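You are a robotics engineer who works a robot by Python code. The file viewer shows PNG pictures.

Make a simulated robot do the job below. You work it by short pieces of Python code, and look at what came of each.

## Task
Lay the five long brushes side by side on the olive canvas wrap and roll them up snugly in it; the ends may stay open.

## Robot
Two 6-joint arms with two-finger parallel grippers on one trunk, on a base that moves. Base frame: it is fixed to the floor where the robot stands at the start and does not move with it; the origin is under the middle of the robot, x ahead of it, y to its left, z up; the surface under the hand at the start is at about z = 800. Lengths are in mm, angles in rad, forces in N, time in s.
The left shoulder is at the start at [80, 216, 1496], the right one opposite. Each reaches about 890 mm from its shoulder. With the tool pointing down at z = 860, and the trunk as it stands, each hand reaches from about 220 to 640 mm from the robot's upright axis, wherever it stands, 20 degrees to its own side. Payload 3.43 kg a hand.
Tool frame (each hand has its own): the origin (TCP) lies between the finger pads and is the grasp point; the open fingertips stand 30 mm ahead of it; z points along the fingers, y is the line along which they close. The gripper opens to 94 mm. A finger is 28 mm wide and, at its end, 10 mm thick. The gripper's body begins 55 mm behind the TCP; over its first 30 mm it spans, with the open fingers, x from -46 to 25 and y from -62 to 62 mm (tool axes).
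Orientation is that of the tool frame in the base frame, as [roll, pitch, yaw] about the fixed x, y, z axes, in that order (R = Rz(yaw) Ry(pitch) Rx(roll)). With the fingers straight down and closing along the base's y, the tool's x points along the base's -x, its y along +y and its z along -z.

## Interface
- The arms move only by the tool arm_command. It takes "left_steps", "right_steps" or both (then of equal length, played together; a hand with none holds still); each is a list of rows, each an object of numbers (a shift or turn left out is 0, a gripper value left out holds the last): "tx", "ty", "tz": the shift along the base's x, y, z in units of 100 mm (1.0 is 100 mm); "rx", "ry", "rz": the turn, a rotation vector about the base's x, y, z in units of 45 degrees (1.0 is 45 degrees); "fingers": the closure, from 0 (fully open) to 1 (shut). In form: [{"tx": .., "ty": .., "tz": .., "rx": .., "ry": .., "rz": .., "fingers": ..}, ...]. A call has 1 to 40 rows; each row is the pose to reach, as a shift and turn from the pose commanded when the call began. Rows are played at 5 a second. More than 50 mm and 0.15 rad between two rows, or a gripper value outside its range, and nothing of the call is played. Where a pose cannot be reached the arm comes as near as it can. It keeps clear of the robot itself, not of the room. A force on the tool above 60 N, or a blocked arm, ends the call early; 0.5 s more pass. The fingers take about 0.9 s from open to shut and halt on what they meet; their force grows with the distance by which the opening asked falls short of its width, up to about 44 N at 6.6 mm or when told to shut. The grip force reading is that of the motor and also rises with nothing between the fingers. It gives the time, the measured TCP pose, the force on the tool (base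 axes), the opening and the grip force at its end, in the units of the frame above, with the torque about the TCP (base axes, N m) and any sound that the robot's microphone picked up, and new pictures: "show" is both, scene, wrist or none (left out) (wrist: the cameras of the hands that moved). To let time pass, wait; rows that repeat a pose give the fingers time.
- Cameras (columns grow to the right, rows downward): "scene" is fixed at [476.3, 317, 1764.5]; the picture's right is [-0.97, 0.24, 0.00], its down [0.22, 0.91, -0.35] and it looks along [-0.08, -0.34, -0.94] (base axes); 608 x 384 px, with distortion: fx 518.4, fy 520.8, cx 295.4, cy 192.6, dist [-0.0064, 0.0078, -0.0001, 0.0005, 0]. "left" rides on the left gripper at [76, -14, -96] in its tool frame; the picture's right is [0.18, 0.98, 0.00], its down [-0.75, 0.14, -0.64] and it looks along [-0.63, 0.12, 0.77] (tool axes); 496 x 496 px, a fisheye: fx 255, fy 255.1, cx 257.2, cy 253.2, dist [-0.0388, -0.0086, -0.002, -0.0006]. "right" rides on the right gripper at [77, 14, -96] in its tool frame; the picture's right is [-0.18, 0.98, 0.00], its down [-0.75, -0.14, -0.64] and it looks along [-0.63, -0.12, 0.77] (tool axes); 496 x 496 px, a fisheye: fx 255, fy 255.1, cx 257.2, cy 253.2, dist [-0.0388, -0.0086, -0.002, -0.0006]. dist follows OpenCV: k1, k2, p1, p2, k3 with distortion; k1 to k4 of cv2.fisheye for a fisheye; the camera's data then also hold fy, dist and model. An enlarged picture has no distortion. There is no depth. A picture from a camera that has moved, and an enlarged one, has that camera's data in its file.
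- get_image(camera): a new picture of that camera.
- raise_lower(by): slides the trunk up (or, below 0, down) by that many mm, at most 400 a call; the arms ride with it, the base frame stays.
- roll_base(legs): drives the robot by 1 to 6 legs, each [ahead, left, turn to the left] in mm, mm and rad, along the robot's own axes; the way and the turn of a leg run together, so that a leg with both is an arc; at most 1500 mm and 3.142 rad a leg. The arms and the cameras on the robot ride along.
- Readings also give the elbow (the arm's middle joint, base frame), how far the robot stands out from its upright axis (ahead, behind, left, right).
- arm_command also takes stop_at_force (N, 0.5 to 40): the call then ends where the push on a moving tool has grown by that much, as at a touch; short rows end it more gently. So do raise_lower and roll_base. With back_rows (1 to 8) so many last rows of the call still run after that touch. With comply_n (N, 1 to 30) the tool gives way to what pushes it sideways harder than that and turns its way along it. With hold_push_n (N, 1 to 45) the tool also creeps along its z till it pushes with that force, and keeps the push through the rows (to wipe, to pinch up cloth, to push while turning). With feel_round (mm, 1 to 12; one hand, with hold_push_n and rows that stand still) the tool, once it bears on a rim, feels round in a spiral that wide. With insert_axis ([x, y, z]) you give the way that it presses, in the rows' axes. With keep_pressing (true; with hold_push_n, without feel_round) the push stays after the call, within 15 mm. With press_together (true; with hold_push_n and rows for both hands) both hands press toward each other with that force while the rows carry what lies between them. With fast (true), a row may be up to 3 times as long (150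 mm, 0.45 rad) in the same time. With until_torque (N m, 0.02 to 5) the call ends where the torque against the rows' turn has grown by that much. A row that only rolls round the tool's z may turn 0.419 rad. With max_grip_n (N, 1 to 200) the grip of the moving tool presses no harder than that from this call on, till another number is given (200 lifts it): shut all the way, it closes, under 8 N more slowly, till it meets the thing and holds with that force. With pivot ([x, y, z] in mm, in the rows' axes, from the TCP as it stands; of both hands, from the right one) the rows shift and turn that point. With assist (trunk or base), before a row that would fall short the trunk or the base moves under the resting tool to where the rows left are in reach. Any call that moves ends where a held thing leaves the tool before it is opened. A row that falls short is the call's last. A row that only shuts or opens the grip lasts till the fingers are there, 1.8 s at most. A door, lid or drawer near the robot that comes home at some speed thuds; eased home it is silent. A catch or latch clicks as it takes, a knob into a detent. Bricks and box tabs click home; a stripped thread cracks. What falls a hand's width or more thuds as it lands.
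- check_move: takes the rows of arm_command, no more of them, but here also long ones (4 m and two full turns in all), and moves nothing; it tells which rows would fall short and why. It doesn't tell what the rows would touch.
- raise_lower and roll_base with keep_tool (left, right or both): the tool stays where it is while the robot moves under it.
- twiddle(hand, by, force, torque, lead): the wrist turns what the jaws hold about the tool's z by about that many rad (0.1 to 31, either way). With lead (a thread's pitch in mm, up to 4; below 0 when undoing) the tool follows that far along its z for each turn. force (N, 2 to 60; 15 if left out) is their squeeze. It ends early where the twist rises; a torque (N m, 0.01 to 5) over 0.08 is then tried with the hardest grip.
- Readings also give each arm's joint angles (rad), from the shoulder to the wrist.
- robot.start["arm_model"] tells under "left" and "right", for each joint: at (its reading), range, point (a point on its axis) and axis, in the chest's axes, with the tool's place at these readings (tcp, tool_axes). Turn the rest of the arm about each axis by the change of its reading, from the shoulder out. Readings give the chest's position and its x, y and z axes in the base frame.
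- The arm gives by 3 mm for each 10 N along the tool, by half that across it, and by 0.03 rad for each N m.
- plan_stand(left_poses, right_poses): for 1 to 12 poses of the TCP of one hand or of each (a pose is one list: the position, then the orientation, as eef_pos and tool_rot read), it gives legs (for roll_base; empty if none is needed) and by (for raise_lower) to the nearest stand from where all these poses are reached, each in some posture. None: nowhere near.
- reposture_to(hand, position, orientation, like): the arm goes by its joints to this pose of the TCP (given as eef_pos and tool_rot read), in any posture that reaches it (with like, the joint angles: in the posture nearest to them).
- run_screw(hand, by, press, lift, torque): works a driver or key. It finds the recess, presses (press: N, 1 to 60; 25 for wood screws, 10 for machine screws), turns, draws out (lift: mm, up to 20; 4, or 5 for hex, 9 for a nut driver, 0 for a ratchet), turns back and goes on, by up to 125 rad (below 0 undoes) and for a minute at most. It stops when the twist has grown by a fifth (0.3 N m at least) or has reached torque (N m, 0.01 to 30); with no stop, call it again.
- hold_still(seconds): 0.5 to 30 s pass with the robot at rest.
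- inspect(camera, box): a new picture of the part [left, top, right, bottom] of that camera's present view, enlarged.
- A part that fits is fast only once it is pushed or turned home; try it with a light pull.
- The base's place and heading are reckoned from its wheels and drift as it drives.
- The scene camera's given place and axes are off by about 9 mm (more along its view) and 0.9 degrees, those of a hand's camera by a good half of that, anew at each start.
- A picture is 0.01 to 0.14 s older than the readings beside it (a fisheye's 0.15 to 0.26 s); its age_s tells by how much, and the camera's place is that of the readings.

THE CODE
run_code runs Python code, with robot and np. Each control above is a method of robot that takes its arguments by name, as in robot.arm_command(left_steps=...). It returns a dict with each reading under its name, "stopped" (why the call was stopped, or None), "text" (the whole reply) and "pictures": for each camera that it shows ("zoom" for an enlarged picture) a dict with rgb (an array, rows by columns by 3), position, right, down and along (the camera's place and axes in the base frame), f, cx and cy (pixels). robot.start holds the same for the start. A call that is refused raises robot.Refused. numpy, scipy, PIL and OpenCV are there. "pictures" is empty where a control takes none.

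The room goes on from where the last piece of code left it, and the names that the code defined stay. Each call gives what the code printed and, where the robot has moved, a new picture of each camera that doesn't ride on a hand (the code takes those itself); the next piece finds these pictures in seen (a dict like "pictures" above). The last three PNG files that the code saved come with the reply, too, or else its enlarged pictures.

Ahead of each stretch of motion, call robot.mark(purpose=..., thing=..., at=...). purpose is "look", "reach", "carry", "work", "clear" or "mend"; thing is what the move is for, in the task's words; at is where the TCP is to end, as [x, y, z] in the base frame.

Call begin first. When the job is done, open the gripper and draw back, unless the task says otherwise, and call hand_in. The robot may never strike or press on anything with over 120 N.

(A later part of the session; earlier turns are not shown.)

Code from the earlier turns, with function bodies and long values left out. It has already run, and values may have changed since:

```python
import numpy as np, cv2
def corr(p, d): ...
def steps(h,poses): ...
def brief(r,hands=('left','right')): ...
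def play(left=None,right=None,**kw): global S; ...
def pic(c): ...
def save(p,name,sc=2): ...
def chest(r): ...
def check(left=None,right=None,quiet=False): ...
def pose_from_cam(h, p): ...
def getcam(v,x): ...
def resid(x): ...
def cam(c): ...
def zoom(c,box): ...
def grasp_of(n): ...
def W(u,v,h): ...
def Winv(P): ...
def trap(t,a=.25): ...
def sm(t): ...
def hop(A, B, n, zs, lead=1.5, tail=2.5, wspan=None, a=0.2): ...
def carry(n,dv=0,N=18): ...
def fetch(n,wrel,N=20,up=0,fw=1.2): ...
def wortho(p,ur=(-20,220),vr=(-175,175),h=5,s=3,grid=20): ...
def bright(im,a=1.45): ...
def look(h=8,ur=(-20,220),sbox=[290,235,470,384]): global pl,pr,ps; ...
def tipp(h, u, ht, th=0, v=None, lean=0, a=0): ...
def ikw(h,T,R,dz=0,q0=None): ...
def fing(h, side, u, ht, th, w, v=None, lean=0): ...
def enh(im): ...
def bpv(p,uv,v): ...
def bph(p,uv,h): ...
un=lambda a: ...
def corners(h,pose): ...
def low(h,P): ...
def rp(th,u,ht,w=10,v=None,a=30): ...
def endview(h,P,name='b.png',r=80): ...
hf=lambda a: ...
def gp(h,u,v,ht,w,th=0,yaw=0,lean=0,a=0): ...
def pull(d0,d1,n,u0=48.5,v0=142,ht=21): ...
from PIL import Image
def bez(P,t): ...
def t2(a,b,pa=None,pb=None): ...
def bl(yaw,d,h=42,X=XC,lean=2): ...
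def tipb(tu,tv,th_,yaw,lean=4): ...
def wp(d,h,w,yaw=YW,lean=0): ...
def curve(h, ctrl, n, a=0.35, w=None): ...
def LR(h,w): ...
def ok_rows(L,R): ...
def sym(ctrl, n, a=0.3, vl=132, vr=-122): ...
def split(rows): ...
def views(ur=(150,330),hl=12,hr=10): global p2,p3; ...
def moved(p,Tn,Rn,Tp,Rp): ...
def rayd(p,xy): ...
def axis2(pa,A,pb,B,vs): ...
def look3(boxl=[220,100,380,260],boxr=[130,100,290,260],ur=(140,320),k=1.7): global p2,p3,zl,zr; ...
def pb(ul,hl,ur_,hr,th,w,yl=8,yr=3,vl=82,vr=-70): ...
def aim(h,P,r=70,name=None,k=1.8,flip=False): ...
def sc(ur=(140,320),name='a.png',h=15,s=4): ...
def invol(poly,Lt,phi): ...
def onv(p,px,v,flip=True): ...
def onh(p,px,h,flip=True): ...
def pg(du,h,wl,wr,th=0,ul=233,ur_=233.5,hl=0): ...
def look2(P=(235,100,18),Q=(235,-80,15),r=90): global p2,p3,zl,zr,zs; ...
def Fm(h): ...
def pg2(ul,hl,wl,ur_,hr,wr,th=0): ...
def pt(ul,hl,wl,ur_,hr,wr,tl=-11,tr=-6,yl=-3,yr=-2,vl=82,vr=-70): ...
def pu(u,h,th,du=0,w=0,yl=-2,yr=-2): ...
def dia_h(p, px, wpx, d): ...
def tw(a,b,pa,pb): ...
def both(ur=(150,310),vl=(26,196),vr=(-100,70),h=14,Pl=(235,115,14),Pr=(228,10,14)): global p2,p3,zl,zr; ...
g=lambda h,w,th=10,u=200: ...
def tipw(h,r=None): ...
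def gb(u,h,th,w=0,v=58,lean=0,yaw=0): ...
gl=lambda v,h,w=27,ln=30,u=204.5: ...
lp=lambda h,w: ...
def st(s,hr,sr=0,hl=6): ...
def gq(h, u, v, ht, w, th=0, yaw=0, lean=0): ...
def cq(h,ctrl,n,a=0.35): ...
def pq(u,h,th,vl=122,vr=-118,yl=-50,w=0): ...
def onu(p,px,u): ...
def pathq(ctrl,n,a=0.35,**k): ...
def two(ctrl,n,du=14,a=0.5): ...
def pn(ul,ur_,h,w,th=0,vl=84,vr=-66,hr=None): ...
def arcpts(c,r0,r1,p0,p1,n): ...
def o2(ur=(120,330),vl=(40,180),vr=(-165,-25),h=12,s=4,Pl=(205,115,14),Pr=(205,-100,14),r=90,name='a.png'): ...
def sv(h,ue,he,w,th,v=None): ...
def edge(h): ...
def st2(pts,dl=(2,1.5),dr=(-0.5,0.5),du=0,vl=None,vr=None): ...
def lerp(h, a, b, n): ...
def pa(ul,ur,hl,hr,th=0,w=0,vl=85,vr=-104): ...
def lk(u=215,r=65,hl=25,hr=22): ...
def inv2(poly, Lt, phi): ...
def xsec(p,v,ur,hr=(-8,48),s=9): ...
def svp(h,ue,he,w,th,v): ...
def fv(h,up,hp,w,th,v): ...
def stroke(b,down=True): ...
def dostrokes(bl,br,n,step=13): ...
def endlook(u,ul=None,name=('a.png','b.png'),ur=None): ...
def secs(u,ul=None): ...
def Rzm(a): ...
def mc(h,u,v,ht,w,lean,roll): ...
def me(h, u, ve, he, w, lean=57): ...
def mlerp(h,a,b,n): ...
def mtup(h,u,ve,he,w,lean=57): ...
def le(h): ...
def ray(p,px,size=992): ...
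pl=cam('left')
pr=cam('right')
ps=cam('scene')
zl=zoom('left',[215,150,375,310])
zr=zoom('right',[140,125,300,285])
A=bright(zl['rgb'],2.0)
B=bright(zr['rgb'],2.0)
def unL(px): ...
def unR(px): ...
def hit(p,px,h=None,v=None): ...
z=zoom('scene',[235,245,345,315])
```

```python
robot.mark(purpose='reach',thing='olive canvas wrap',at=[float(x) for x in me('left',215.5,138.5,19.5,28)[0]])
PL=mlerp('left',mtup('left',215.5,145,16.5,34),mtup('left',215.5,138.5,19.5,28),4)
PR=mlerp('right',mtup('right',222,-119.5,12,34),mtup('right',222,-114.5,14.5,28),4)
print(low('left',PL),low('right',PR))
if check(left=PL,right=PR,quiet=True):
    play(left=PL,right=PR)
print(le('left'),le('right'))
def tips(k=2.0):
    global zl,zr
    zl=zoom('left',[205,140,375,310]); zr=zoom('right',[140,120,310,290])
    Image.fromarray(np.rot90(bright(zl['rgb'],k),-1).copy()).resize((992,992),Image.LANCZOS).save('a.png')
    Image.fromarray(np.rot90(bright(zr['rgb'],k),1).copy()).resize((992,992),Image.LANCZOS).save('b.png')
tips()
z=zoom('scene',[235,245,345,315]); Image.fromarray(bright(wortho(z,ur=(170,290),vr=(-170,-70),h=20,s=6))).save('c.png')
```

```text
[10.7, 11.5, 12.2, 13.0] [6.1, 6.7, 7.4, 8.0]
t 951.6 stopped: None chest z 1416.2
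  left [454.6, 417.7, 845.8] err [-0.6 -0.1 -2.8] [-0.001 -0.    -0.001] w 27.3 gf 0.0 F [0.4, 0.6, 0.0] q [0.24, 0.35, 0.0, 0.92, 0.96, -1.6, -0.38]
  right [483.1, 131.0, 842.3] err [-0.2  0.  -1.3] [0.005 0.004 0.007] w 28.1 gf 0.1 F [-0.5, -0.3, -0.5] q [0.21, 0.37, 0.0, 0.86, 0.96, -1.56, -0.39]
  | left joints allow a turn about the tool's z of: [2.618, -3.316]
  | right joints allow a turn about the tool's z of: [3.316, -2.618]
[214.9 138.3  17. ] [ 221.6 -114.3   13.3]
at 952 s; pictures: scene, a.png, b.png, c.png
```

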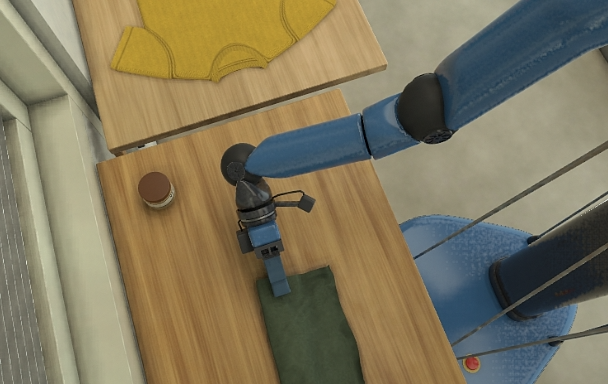

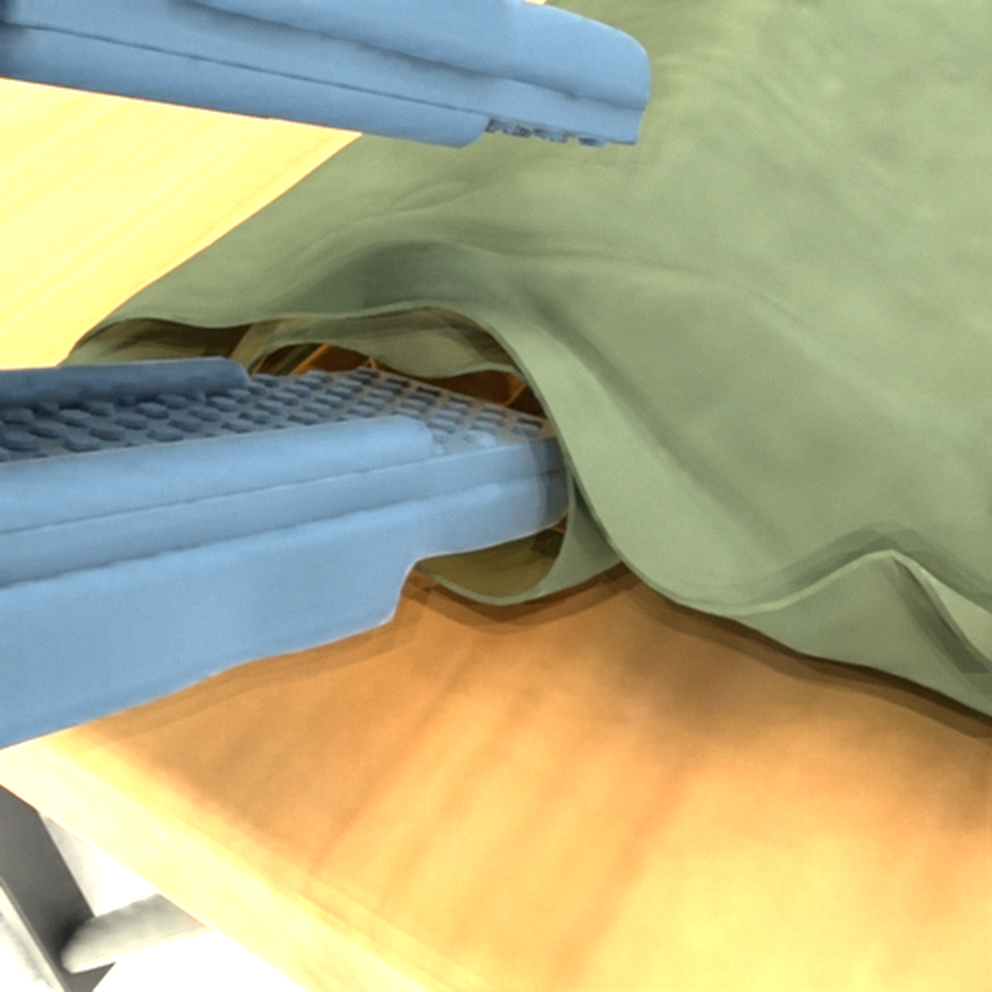

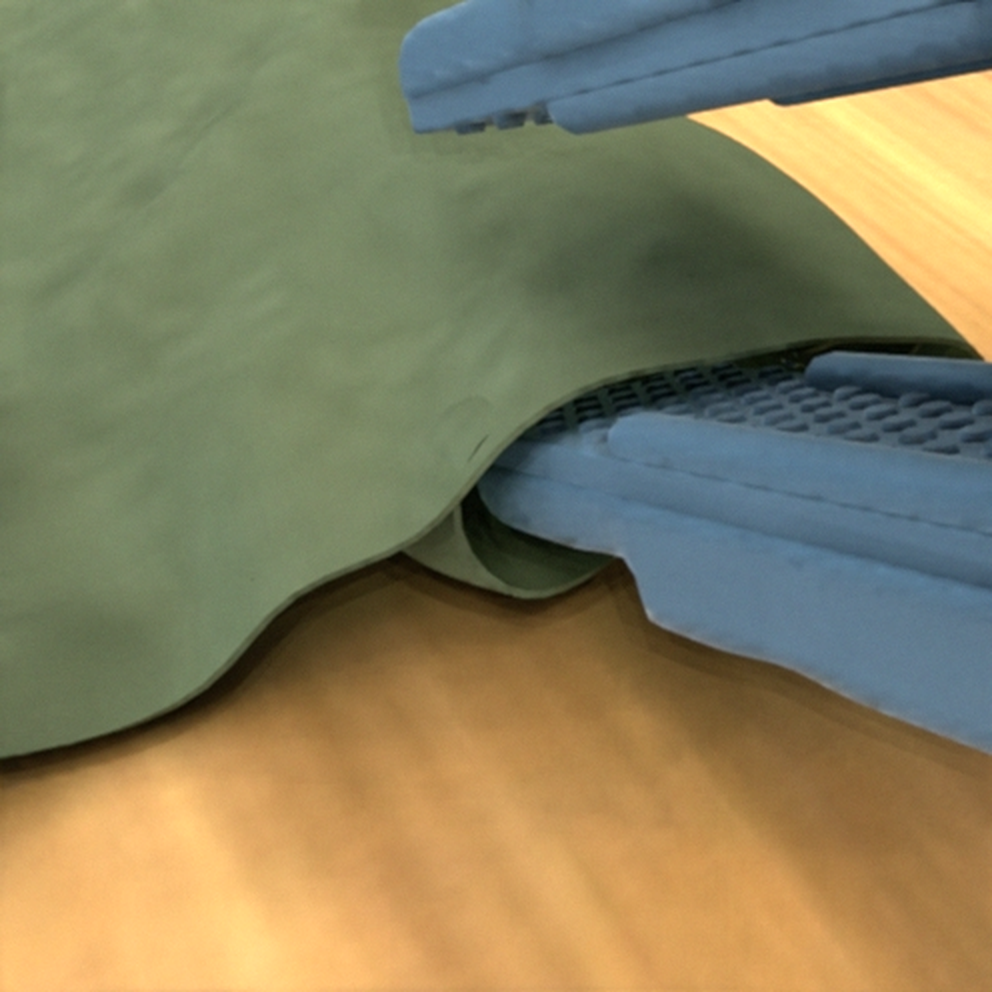

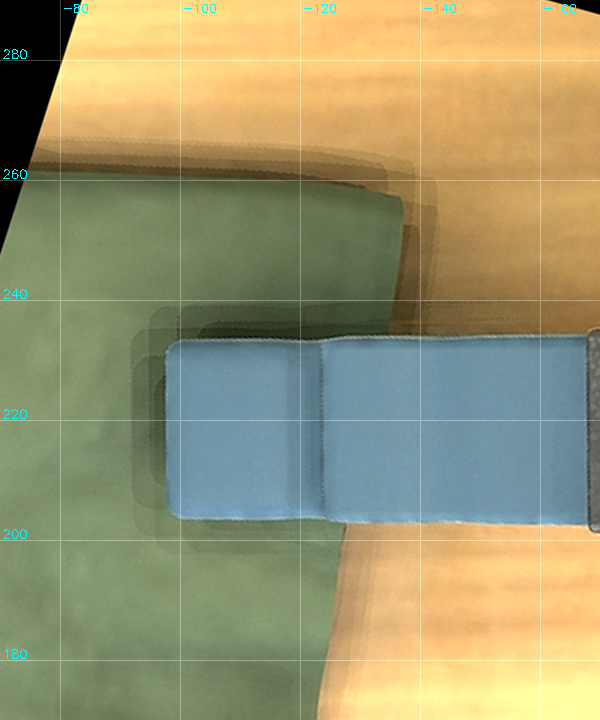

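```python
zz=aim('right',(215,145,28),r=40)
Image.fromarray(np.rot90(bright(zz['rgb'],1.4),1).copy()).resize((992,992),Image.LANCZOS).save('a.png')
B=xsec(zz,148,(170,290),hr=(0,60),s=8)
Image.fromarray(B).save('b.png')
print('L tip near corner',hit(zl,unL((562,440)),h=17),'far',hit(zl,unL((345,368)),h=17))
print('L loop bottom',hit(zl,unL((500,603)),h=1.5), hit(zl,unL((430,575)),h=1.5))
for nm,px in [('loop side',(565,540)),('loop side',(575,480)),('in',(515,372)),('in',(440,375)),('in',(320,343)),('in',(255,362)),('out',(720,612)),('out',(620,560)),('out',(560,440)),('out',(500,335)),('out',(430,305)),('out',(330,318)),('out',(220,326)),('out',(110,322))]:
    print(nm,px,[tuple(map(float,hit(zl,unL(px),v=v)[[0,2]])) for v in (135,140,145,150,155)])
```

```text
L tip near corner [202.1 138.2  17. ] far [231.6 137.4  17. ]
L loop bottom [205.7 148.7   1.5] [214.7 148.8   1.5]
loop side (565, 540) [(206.3, -1.9), (202.5, 4.3), (198.7, 10.5), (194.8, 16.7), (191.0, 22.9)]
loop side (575, 480) [(203.6, 8.3), (199.9, 13.9), (196.3, 19.5), (192.6, 25.1), (189.0, 30.7)]
in (515, 372) [(208.9, 21.4), (204.9, 26.3), (201.0, 31.1), (197.0, 35.9), (193.0, 40.7)]
in (440, 375) [(219.4, 17.9), (214.8, 22.9), (210.2, 28.0), (205.6, 33.0), (201.0, 38.0)]
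in (320, 343) [(237.3, 17.4), (231.6, 22.5), (226.0, 27.5), (220.3, 32.6), (214.7, 37.7)]
in (255, 362) [(250.5, 10.7), (244.1, 16.1), (237.7, 21.6), (231.3, 27.1), (224.8, 32.5)]
out (720, 612) [(188.0, -4.3), (185.3, 2.0), (182.5, 8.4), (179.8, 14.7), (177.1, 21.1)]
out (620, 560) [(199.4, -1.9), (196.0, 4.3), (192.6, 10.5), (189.2, 16.7), (185.8, 22.9)]
out (560, 440) [(204.7, 13.6), (200.9, 18.9), (197.2, 24.1), (193.5, 29.4), (189.8, 34.7)]
out (500, 335) [(209.9, 26.0), (205.9, 30.5), (201.9, 35.1), (197.8, 39.7), (193.8, 44.2)]
out (430, 305) [(218.5, 27.7), (214.0, 32.1), (209.5, 36.6), (204.9, 41.0), (200.4, 45.5)]
out (330, 318) [(234.4, 21.9), (228.9, 26.7), (223.4, 31.5), (218.0, 36.3), (212.5, 41.1)]
out (220, 326) [(255.3, 15.2), (248.6, 20.4), (241.9, 25.6), (235.1, 30.8), (228.4, 36.0)]
out (110, 322) [(280.2, 9.4), (272.0, 14.9), (263.9, 20.5), (255.7, 26.0), (247.5, 31.5)]
at 952 s; pictures: a.png, b.png
```

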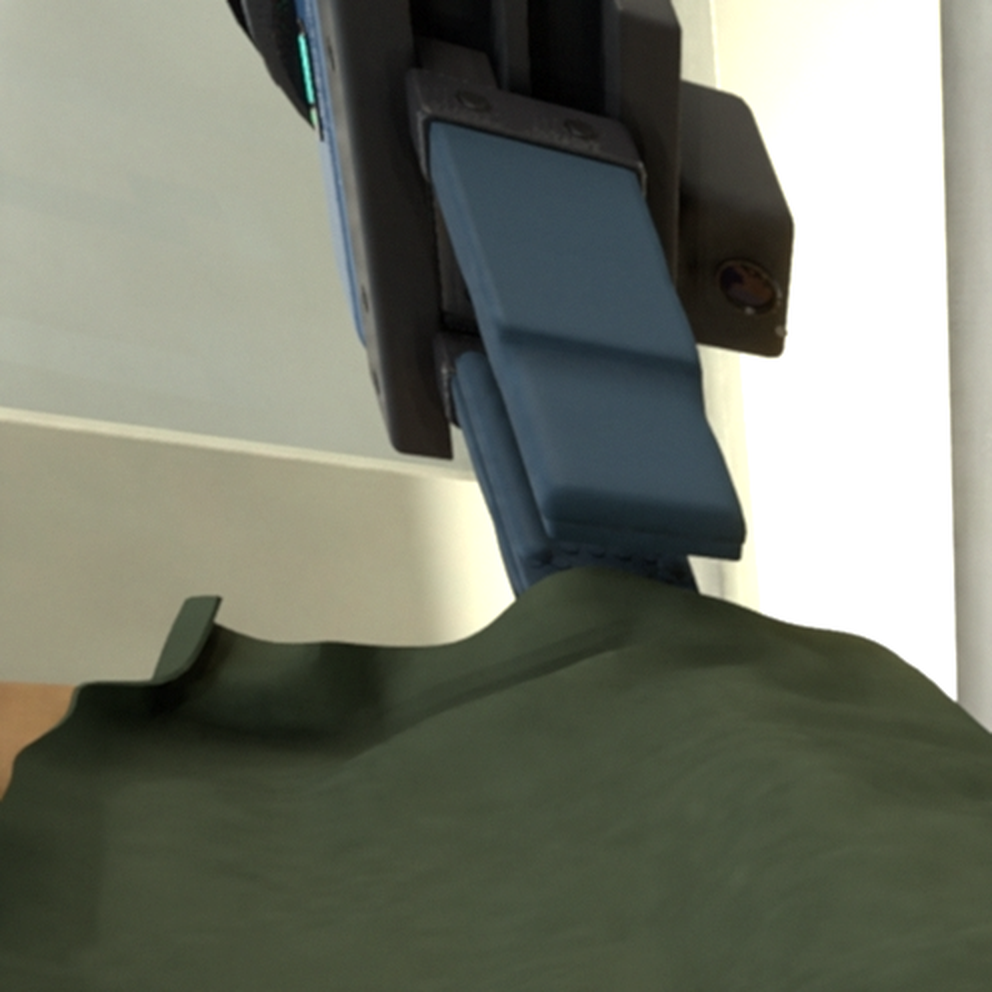

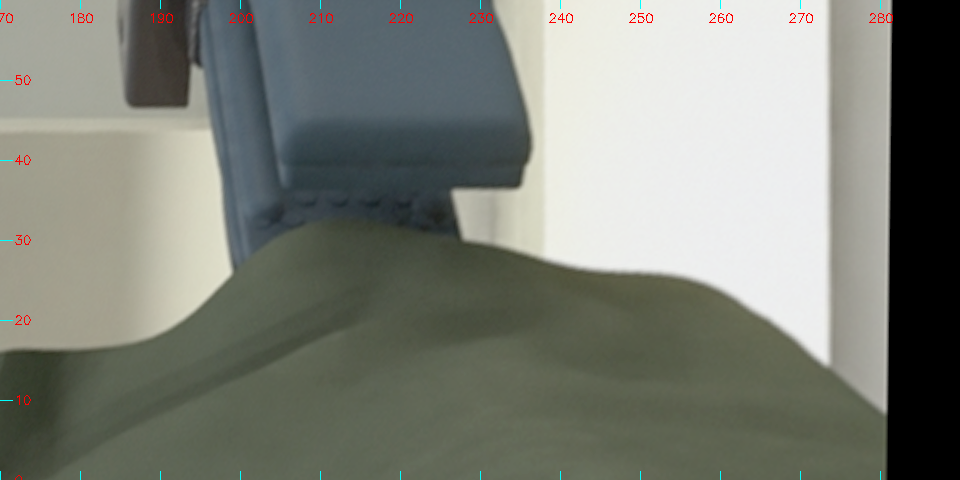

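```python
PL=mlerp('left',mtup('left',215.5,138.5,19.5,28),mtup('left',222,139.5,19.5,28),3)
if check(left=PL,quiet=True):
    play(left=PL)
print(le('left'),le('right'))
zl=zoom('left',[205,140,375,310])
Image.fromarray(np.rot90(bright(zl['rgb'],2.0),-1).copy()).resize((992,992),Image.LANCZOS).save('a.png')
zz=aim('right',(215,145,28),r=40)
Image.fromarray(xsec(zz,148,(170,280),hr=(0,60),s=8)).save('b.png')
```

```text
t 952.9 stopped: None chest z 1416.3
  left [464.2, 419.7, 845.1] err [ 2.6  0.5 -3.5] [-0.001 -0.    -0.001] w 27.3 gf 0.1 F [-0.1, -0.3, 0.2] q [0.24, 0.38, 0.0, 0.87, 0.96, -1.59, -0.4]
  | left joints allow a turn about the tool's z of: [2.618, -3.316]
[224.6 139.6  16.3] [ 221.6 -114.3   13.4]
at 953 s; pictures: scene, a.png, b.png
```

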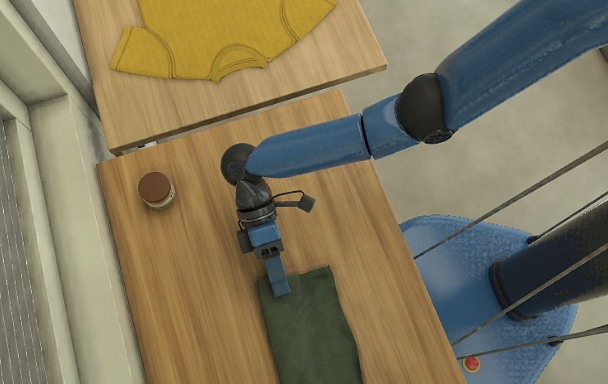

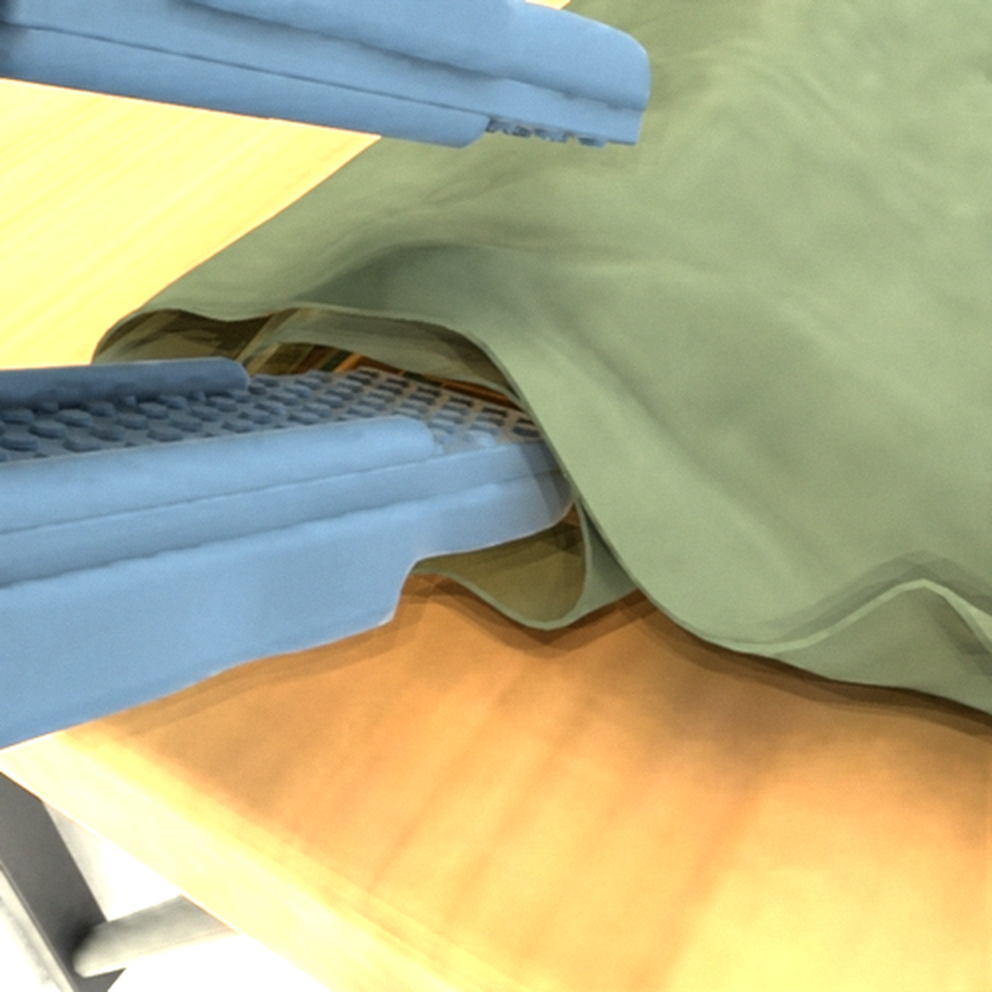

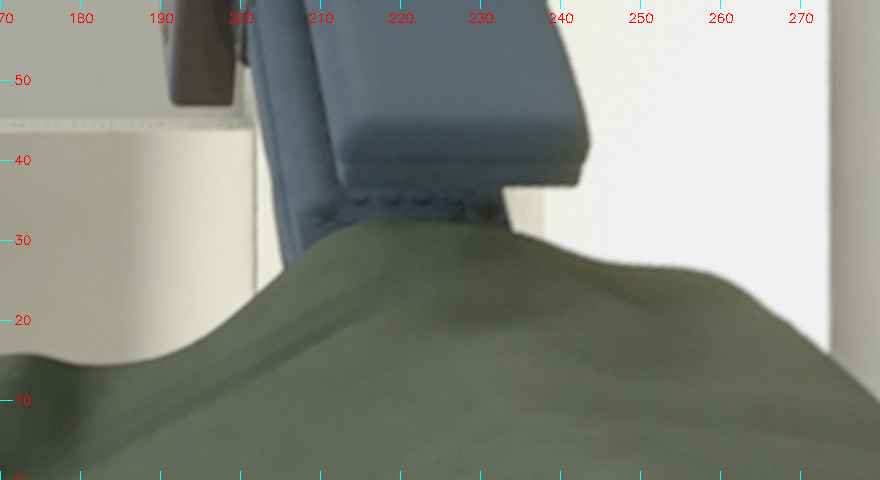

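```python
for nm,px in [('in',(510,395)),('in',(440,372)),('in',(320,345)),('out',(500,365)),('out',(440,325)),('out',(300,303))]:
    print(nm,px,[tuple(map(float,hit(zl,unL(px),v=v)[[0,2]])) for v in (135,140,145,150)])
PL=mlerp('left',mtup('left',222,139.5,19.5,28),mtup('left',222,137,22.5,12),5)
PR=mlerp('right',mtup('right',222,-114.5,14.5,28),mtup('right',222,-114.5,19,12),5)
print(low('left',PL),low('right',PR))
if check(left=PL,right=PR,quiet=True):
    play(left=PL,right=PR,stop_at_force=5)
print(le('left'),le('right'))
tips()
zz=aim('right',(215,145,28),r=40)
Image.fromarray(xsec(zz,148,(170,280),hr=(0,60),s=8)).save('c.png')
```

```text
in (510, 395) [(218.2, 15.4), (214.1, 20.4), (210.1, 25.4), (206.0, 30.4)]
in (440, 372) [(227.5, 15.8), (222.9, 20.8), (218.4, 25.8), (213.8, 30.8)]
in (320, 345) [(246.2, 14.5), (240.5, 19.6), (234.8, 24.7), (229.2, 29.7)]
out (500, 365) [(218.7, 19.4), (214.6, 24.2), (210.6, 29.0), (206.5, 33.7)]
out (440, 325) [(226.0, 22.9), (221.5, 27.4), (217.0, 32.0), (212.5, 36.6)]
out (300, 303) [(247.6, 20.6), (241.8, 25.3), (236.1, 30.0), (230.4, 34.7)]
[13.6, 14.2, 14.8, 15.4, 16.0] [8.9, 9.8, 10.7, 11.6, 12.5]
t 955.7 stopped: None chest z 1416.2
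  left [461.1, 420.0, 842.1] err [-0.4 -1.1 -2.8] [-0.004 -0.008  0.002] w 11.5 gf 0.0 F [0.3, 0.7, 0.0] q [0.24, 0.38, 0.0, 0.86, 0.96, -1.58, -0.42]
  right [483.9, 125.8, 839.5] err [ 0.3 -0.8 -1.9] [ 0.003 -0.004  0.004] w 10.8 gf 0.0 F [0.4, 0.3, 0.6] q [0.22, 0.38, 0.0, 0.85, 0.96, -1.56, -0.41]
  | left joints allow a turn about the tool's z of: [2.443, -3.316]
  | right joints allow a turn about the tool's z of: [3.316, -2.443]
[221.8 135.7  20. ] [ 222.2 -115.    17.7]
at 956 s; pictures: scene, a.png, b.png, c.png
```

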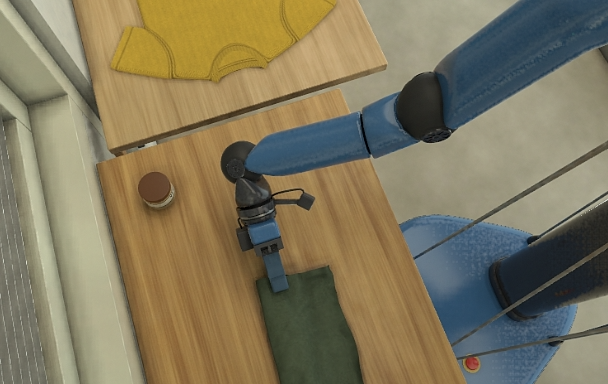

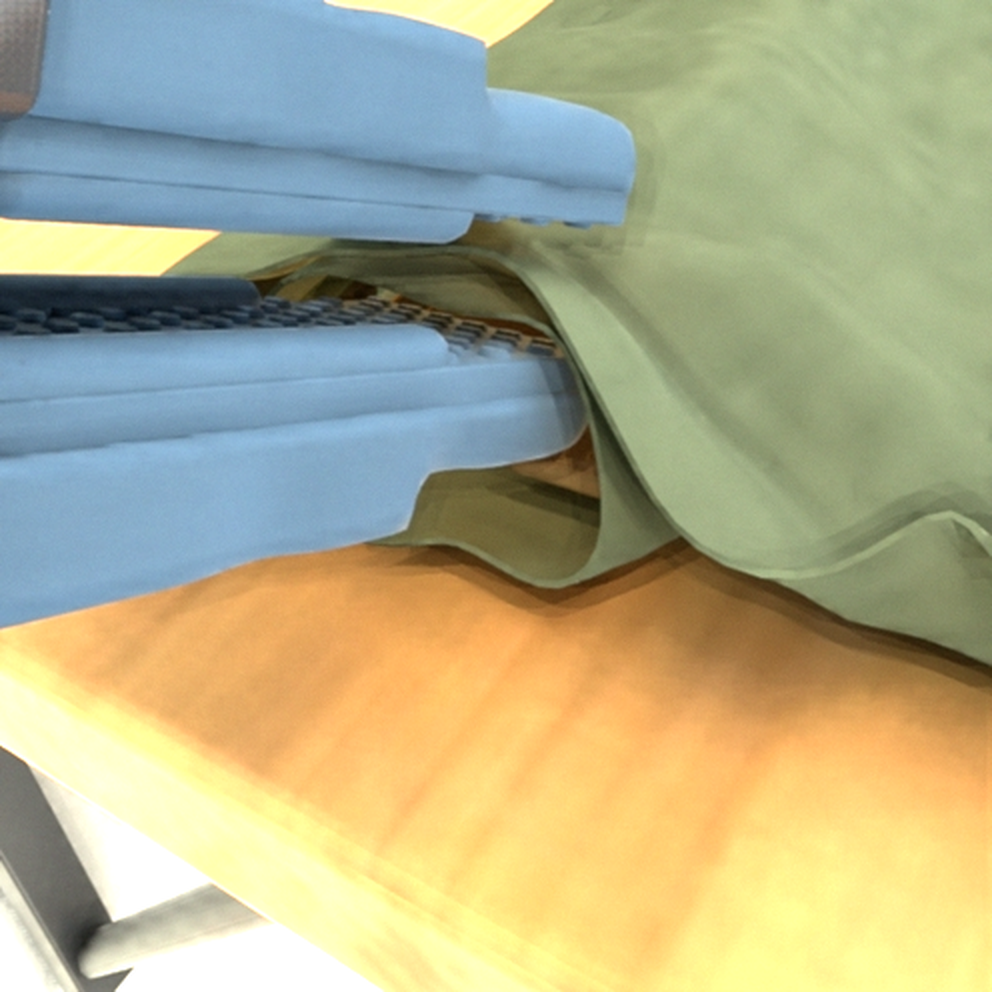

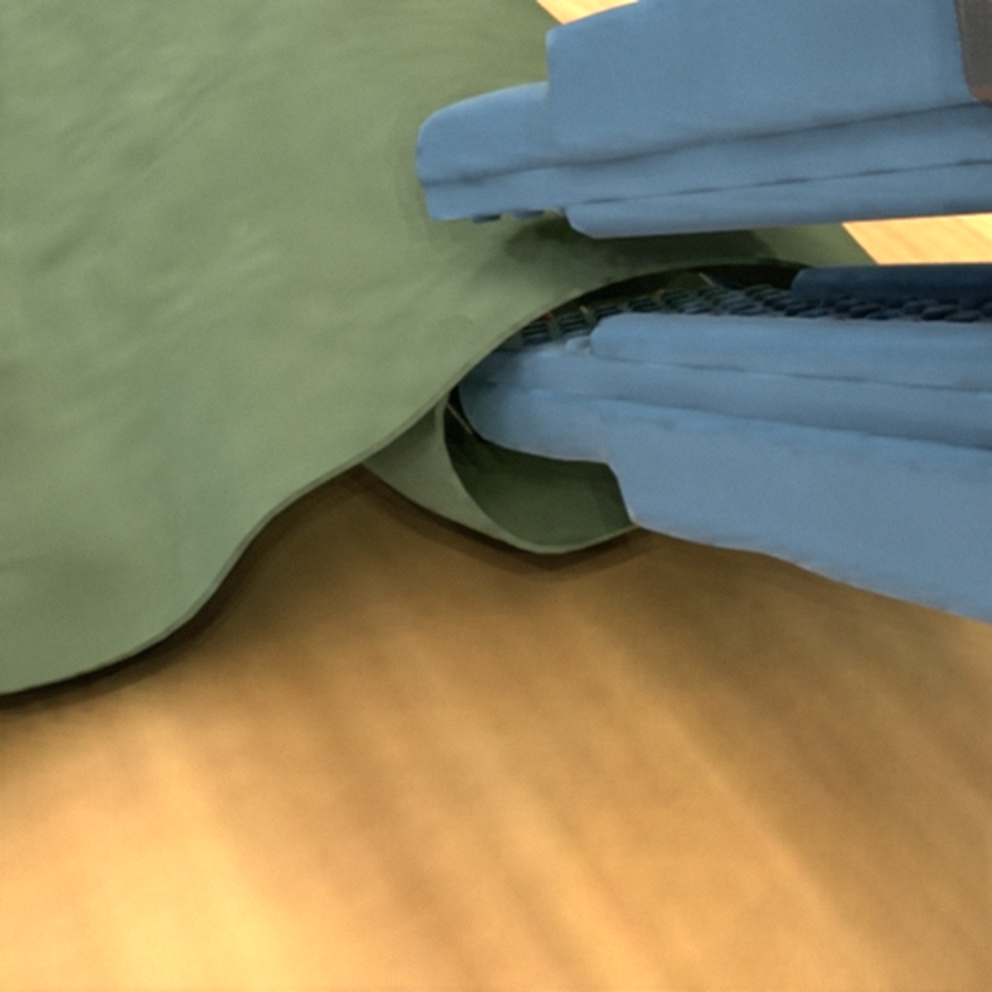

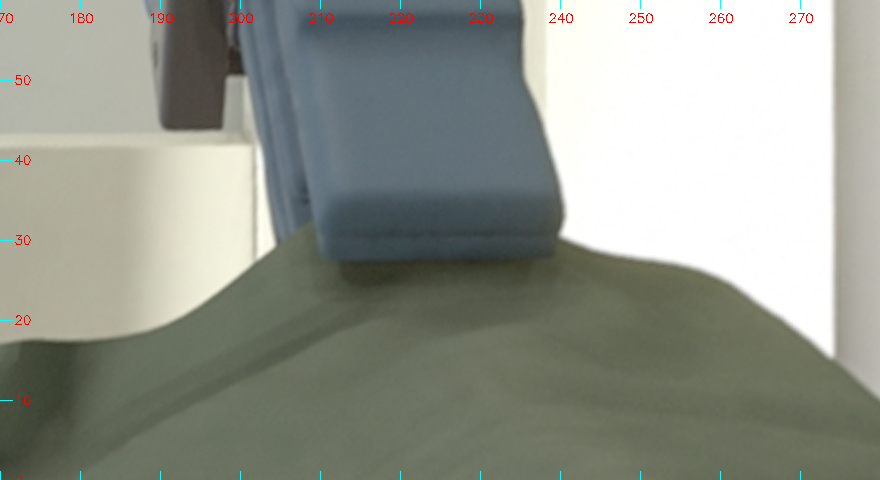

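```python
robot.mark(purpose='work',thing='olive canvas wrap',at=[float(x) for x in me('left',222,137,24.5,0)[0]])
PL=mlerp('left',mtup('left',222,137,22.5,12),mtup('left',222,137,24.5,0),3)
PR=mlerp('right',mtup('right',222,-114.5,19,12),mtup('right',222,-114,21,0),3)
PL+= [PL[-1]]*2; PR+=[PR[-1]]*2
if check(left=PL,right=PR,quiet=True):
    play(left=PL,right=PR)
print(le('left'),le('right'))
tips()
```

```text
t 956.7 stopped: None chest z 1414.9
  left [462.2, 424.7, 838.5] err [ 1.   0.4 -3.3] [-0.006 -0.008 -0.001] w 3.1 gf 7.9 F [0.2, -0.8, 1.7] q [0.25, 0.39, 0.0, 0.82, 0.96, -1.58, -0.44]
  right [483.5, 123.7, 838.3] err [-0.3 -0.2 -0. ] [ 0.009 -0.004  0.006] w 2.0 gf 44.2 F [-0.3, 1.7, 5.5] q [0.23, 0.39, 0.0, 0.82, 0.96, -1.56, -0.43]
  | left joints allow a turn about the tool's z of: [2.443, -3.316]
  | right joints allow a turn about the tool's z of: [3.316, -2.443]
[223.1 138.   20. ] [ 221.6 -114.5   20.3]
at 957 s; pictures: scene, a.png, b.png
```

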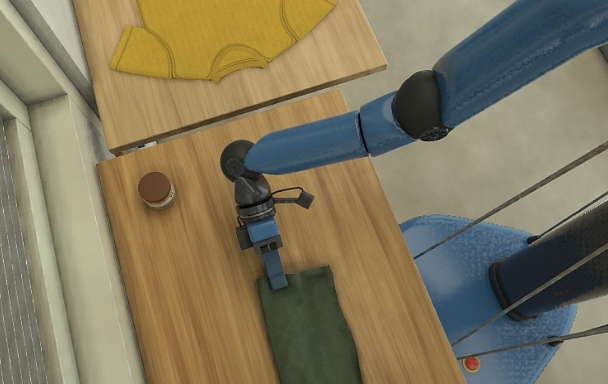

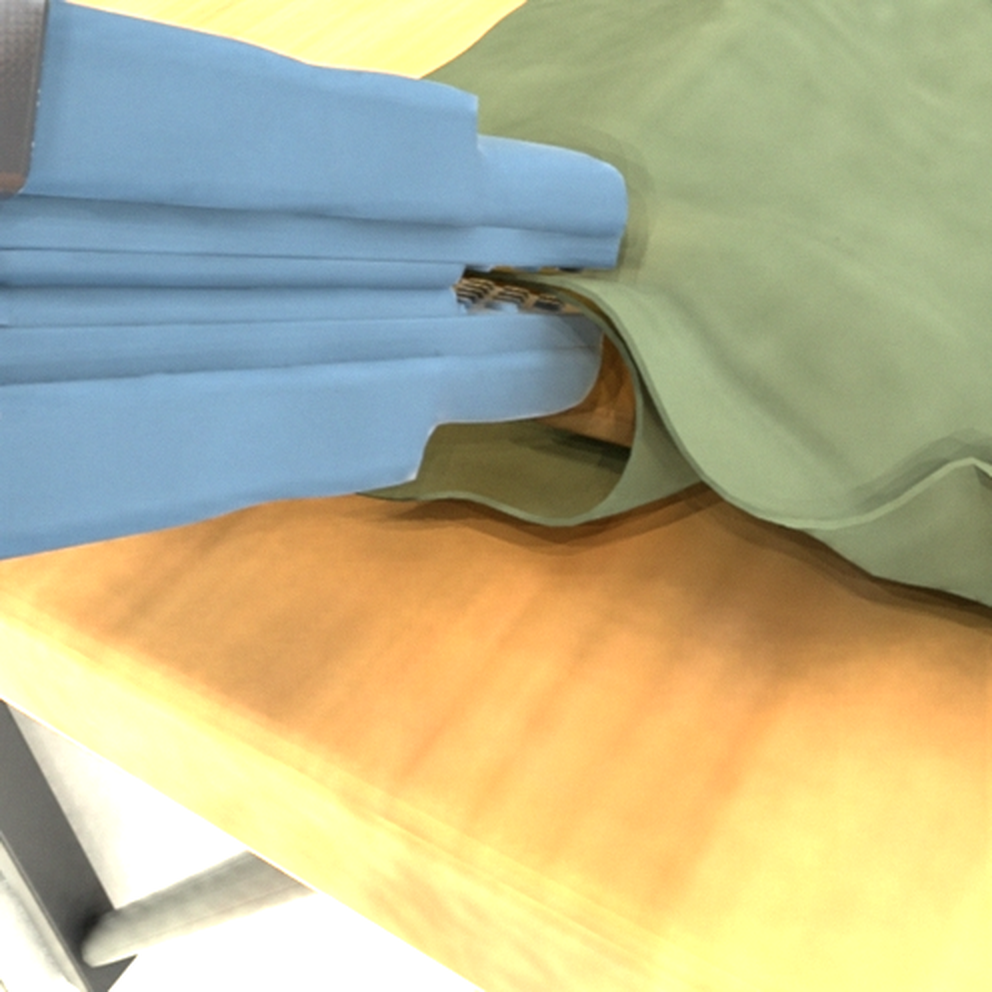

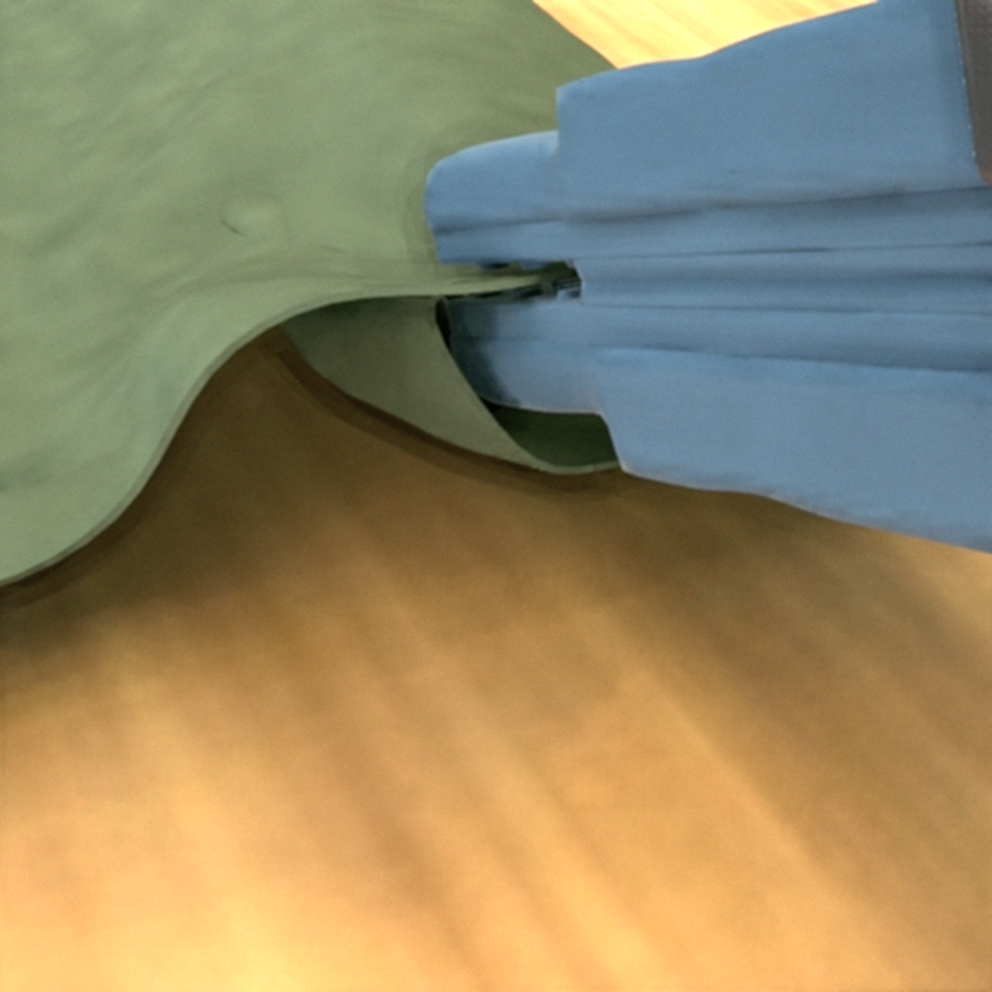

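```python
robot.mark(purpose='work',thing='olive canvas wrap',at=[float(x) for x in me('left',222,137,45,0)[0]])
PL=[me('left',222,137,h,0) for h in (26,29,33,37,41,45)]
PR=[me('right',222,-114,h,0) for h in (24,27,30,34,38,42)]
if check(left=PL,right=PR,quiet=True):
    play(left=PL,right=PR)
print(le('left'),le('right'))
def tips2(k=1.8):
    global zl,zr
    zl=zoom('left',[200,60,440,300]); zr=zoom('right',[75,50,315,290])
    Image.fromarray(np.rot90(bright(zl['rgb'],k),-1).copy()).resize((992,992),Image.LANCZOS).save('a.png')
    Image.fromarray(np.rot90(bright(zr['rgb'],k),1).copy()).resize((992,992),Image.LANCZOS).save('b.png')
tips2()
z=zoom('scene',[200,230,420,384])
Image.fromarray(bright(wortho(z,ur=(110,300),vr=(-160,100),h=20,s=4))).save('c.png')
```

```text
t 958.7 stopped: None chest z 1416.8
  left [461.4, 424.8, 859.9] err [ 0.2  0.5 -2.4] [-0.002 -0.007 -0.001] w 2.7 gf 6.9 F [-0.7, -0.1, -0.9] q [0.25, 0.35, 0.0, 0.96, 0.96, -1.63, -0.36]
  right [484.3, 124.1, 858.3] err [ 0.5  0.2 -1. ] [ 0.004 -0.002  0.003] w 2.3 gf 44.0 F [0.0, 1.1, 0.0] q [0.22, 0.35, 0.0, 0.96, 0.96, -1.61, -0.35]
  | left joints allow a turn about the tool's z of: [2.618, -3.316]
  | right joints allow a turn about the tool's z of: [3.316, -2.618]
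[222.3 138.1  41.5] [ 222.5 -114.4   40.1]
at 959 s; pictures: scene, a.png, b.png, c.png
```

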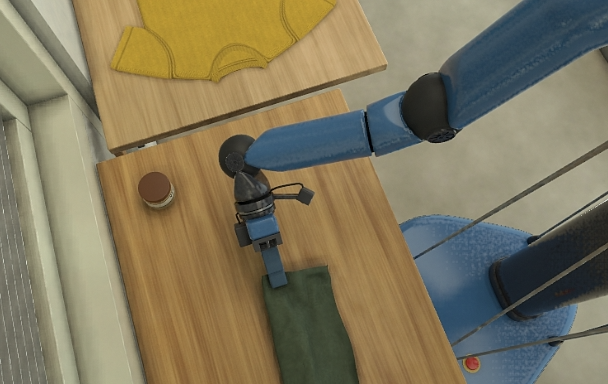

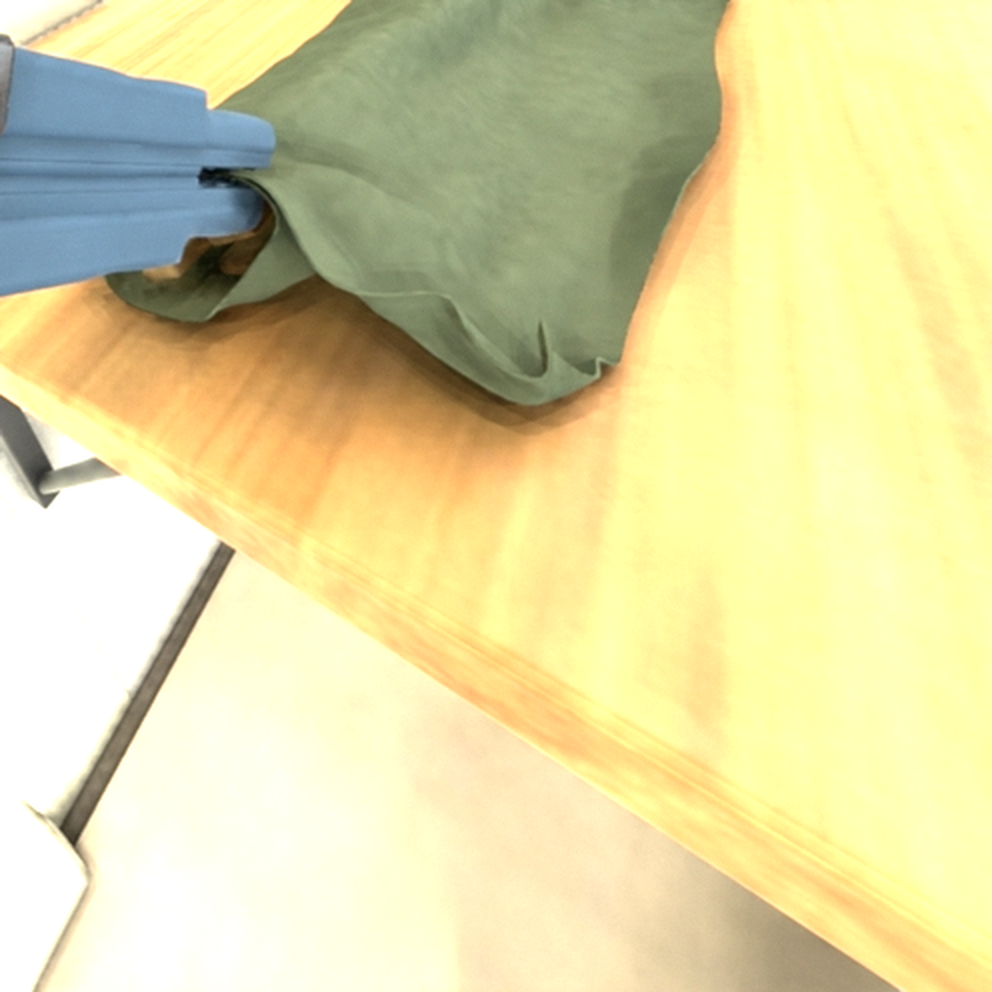

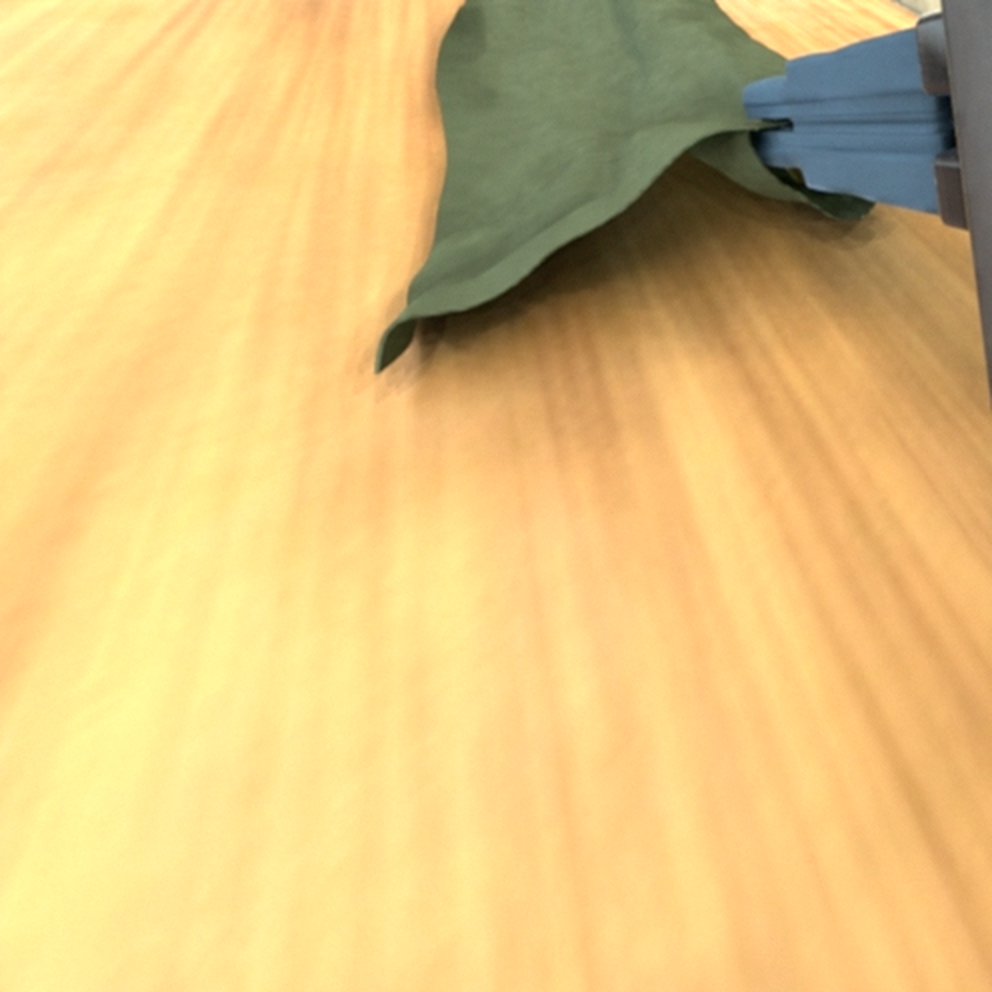

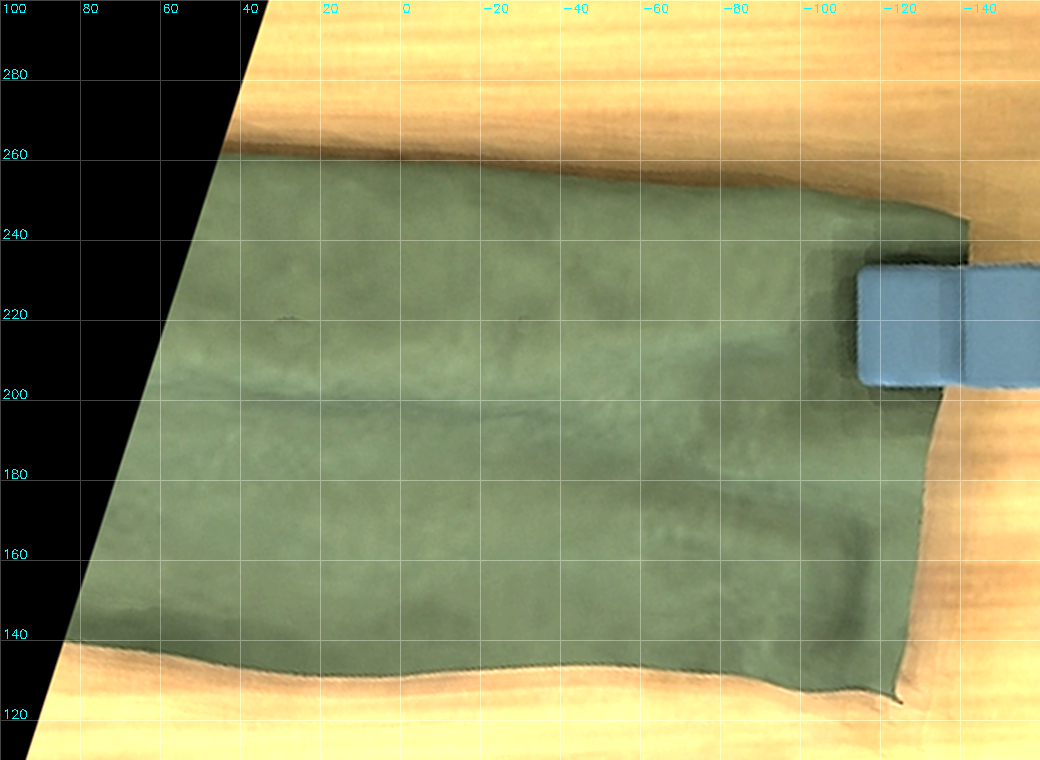

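```python
robot.mark(purpose='work',thing='olive canvas wrap',at=[float(x) for x in me('left',222,138,85,0)[0]])
hs=[0,3,8,14,20,26,32,37,40]
PL=[me('left',222,137+d/40,45+d,0) for d in hs]
PR=[me('right',222,-114,42+d*0.95,0) for d in hs]
if check(left=PL,right=PR,quiet=True):
    play(left=PL,right=PR,max_grip_n=200)
print(le('left'),le('right'))
def tips2(k=1.8):
    global zl,zr
    zl=zoom('left',[200,70,440,310]); zr=zoom('right',[75,70,315,310])
    Image.fromarray(np.rot90(bright(zl['rgb'],k),-1).copy()).resize((992,992),Image.LANCZOS).save('a.png')
    Image.fromarray(np.rot90(bright(zr['rgb'],k),1).copy()).resize((992,992),Image.LANCZOS).save('b.png')
tips2(1.5)
z=zoom('scene',[200,230,420,384])
Image.fromarray(bright(wortho(z,ur=(110,300),vr=(-160,100),h=40,s=4))).save('c.png')
```

```text
t 961.2 stopped: None chest z 1416.8
  left [462.7, 425.0, 899.6] err [ 1.6 -0.3 -2.7] [-0.002 -0.007 -0.001] w 2.7 gf 7.8 F [-0.1, 1.0, -0.7] q [0.25, 0.31, 0.0, 1.15, 0.97, -1.72, -0.24]
  right [483.7, 122.9, 896.6] err [-0.1 -1.  -0.7] [0.001 0.    0.004] w 2.3 gf 44.4 F [-0.5, -0.2, -0.7] q [0.22, 0.3, 0.0, 1.15, 0.97, -1.7, -0.22]
  | left joints allow a turn about the tool's z of: [2.618, -3.142]
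  | right joints allow a turn about the tool's z of: [3.142, -2.793]
[223.6 138.2  81.2] [ 221.7 -115.6   78.3]
at 962 s; pictures: scene, a.png, b.png, c.png
```

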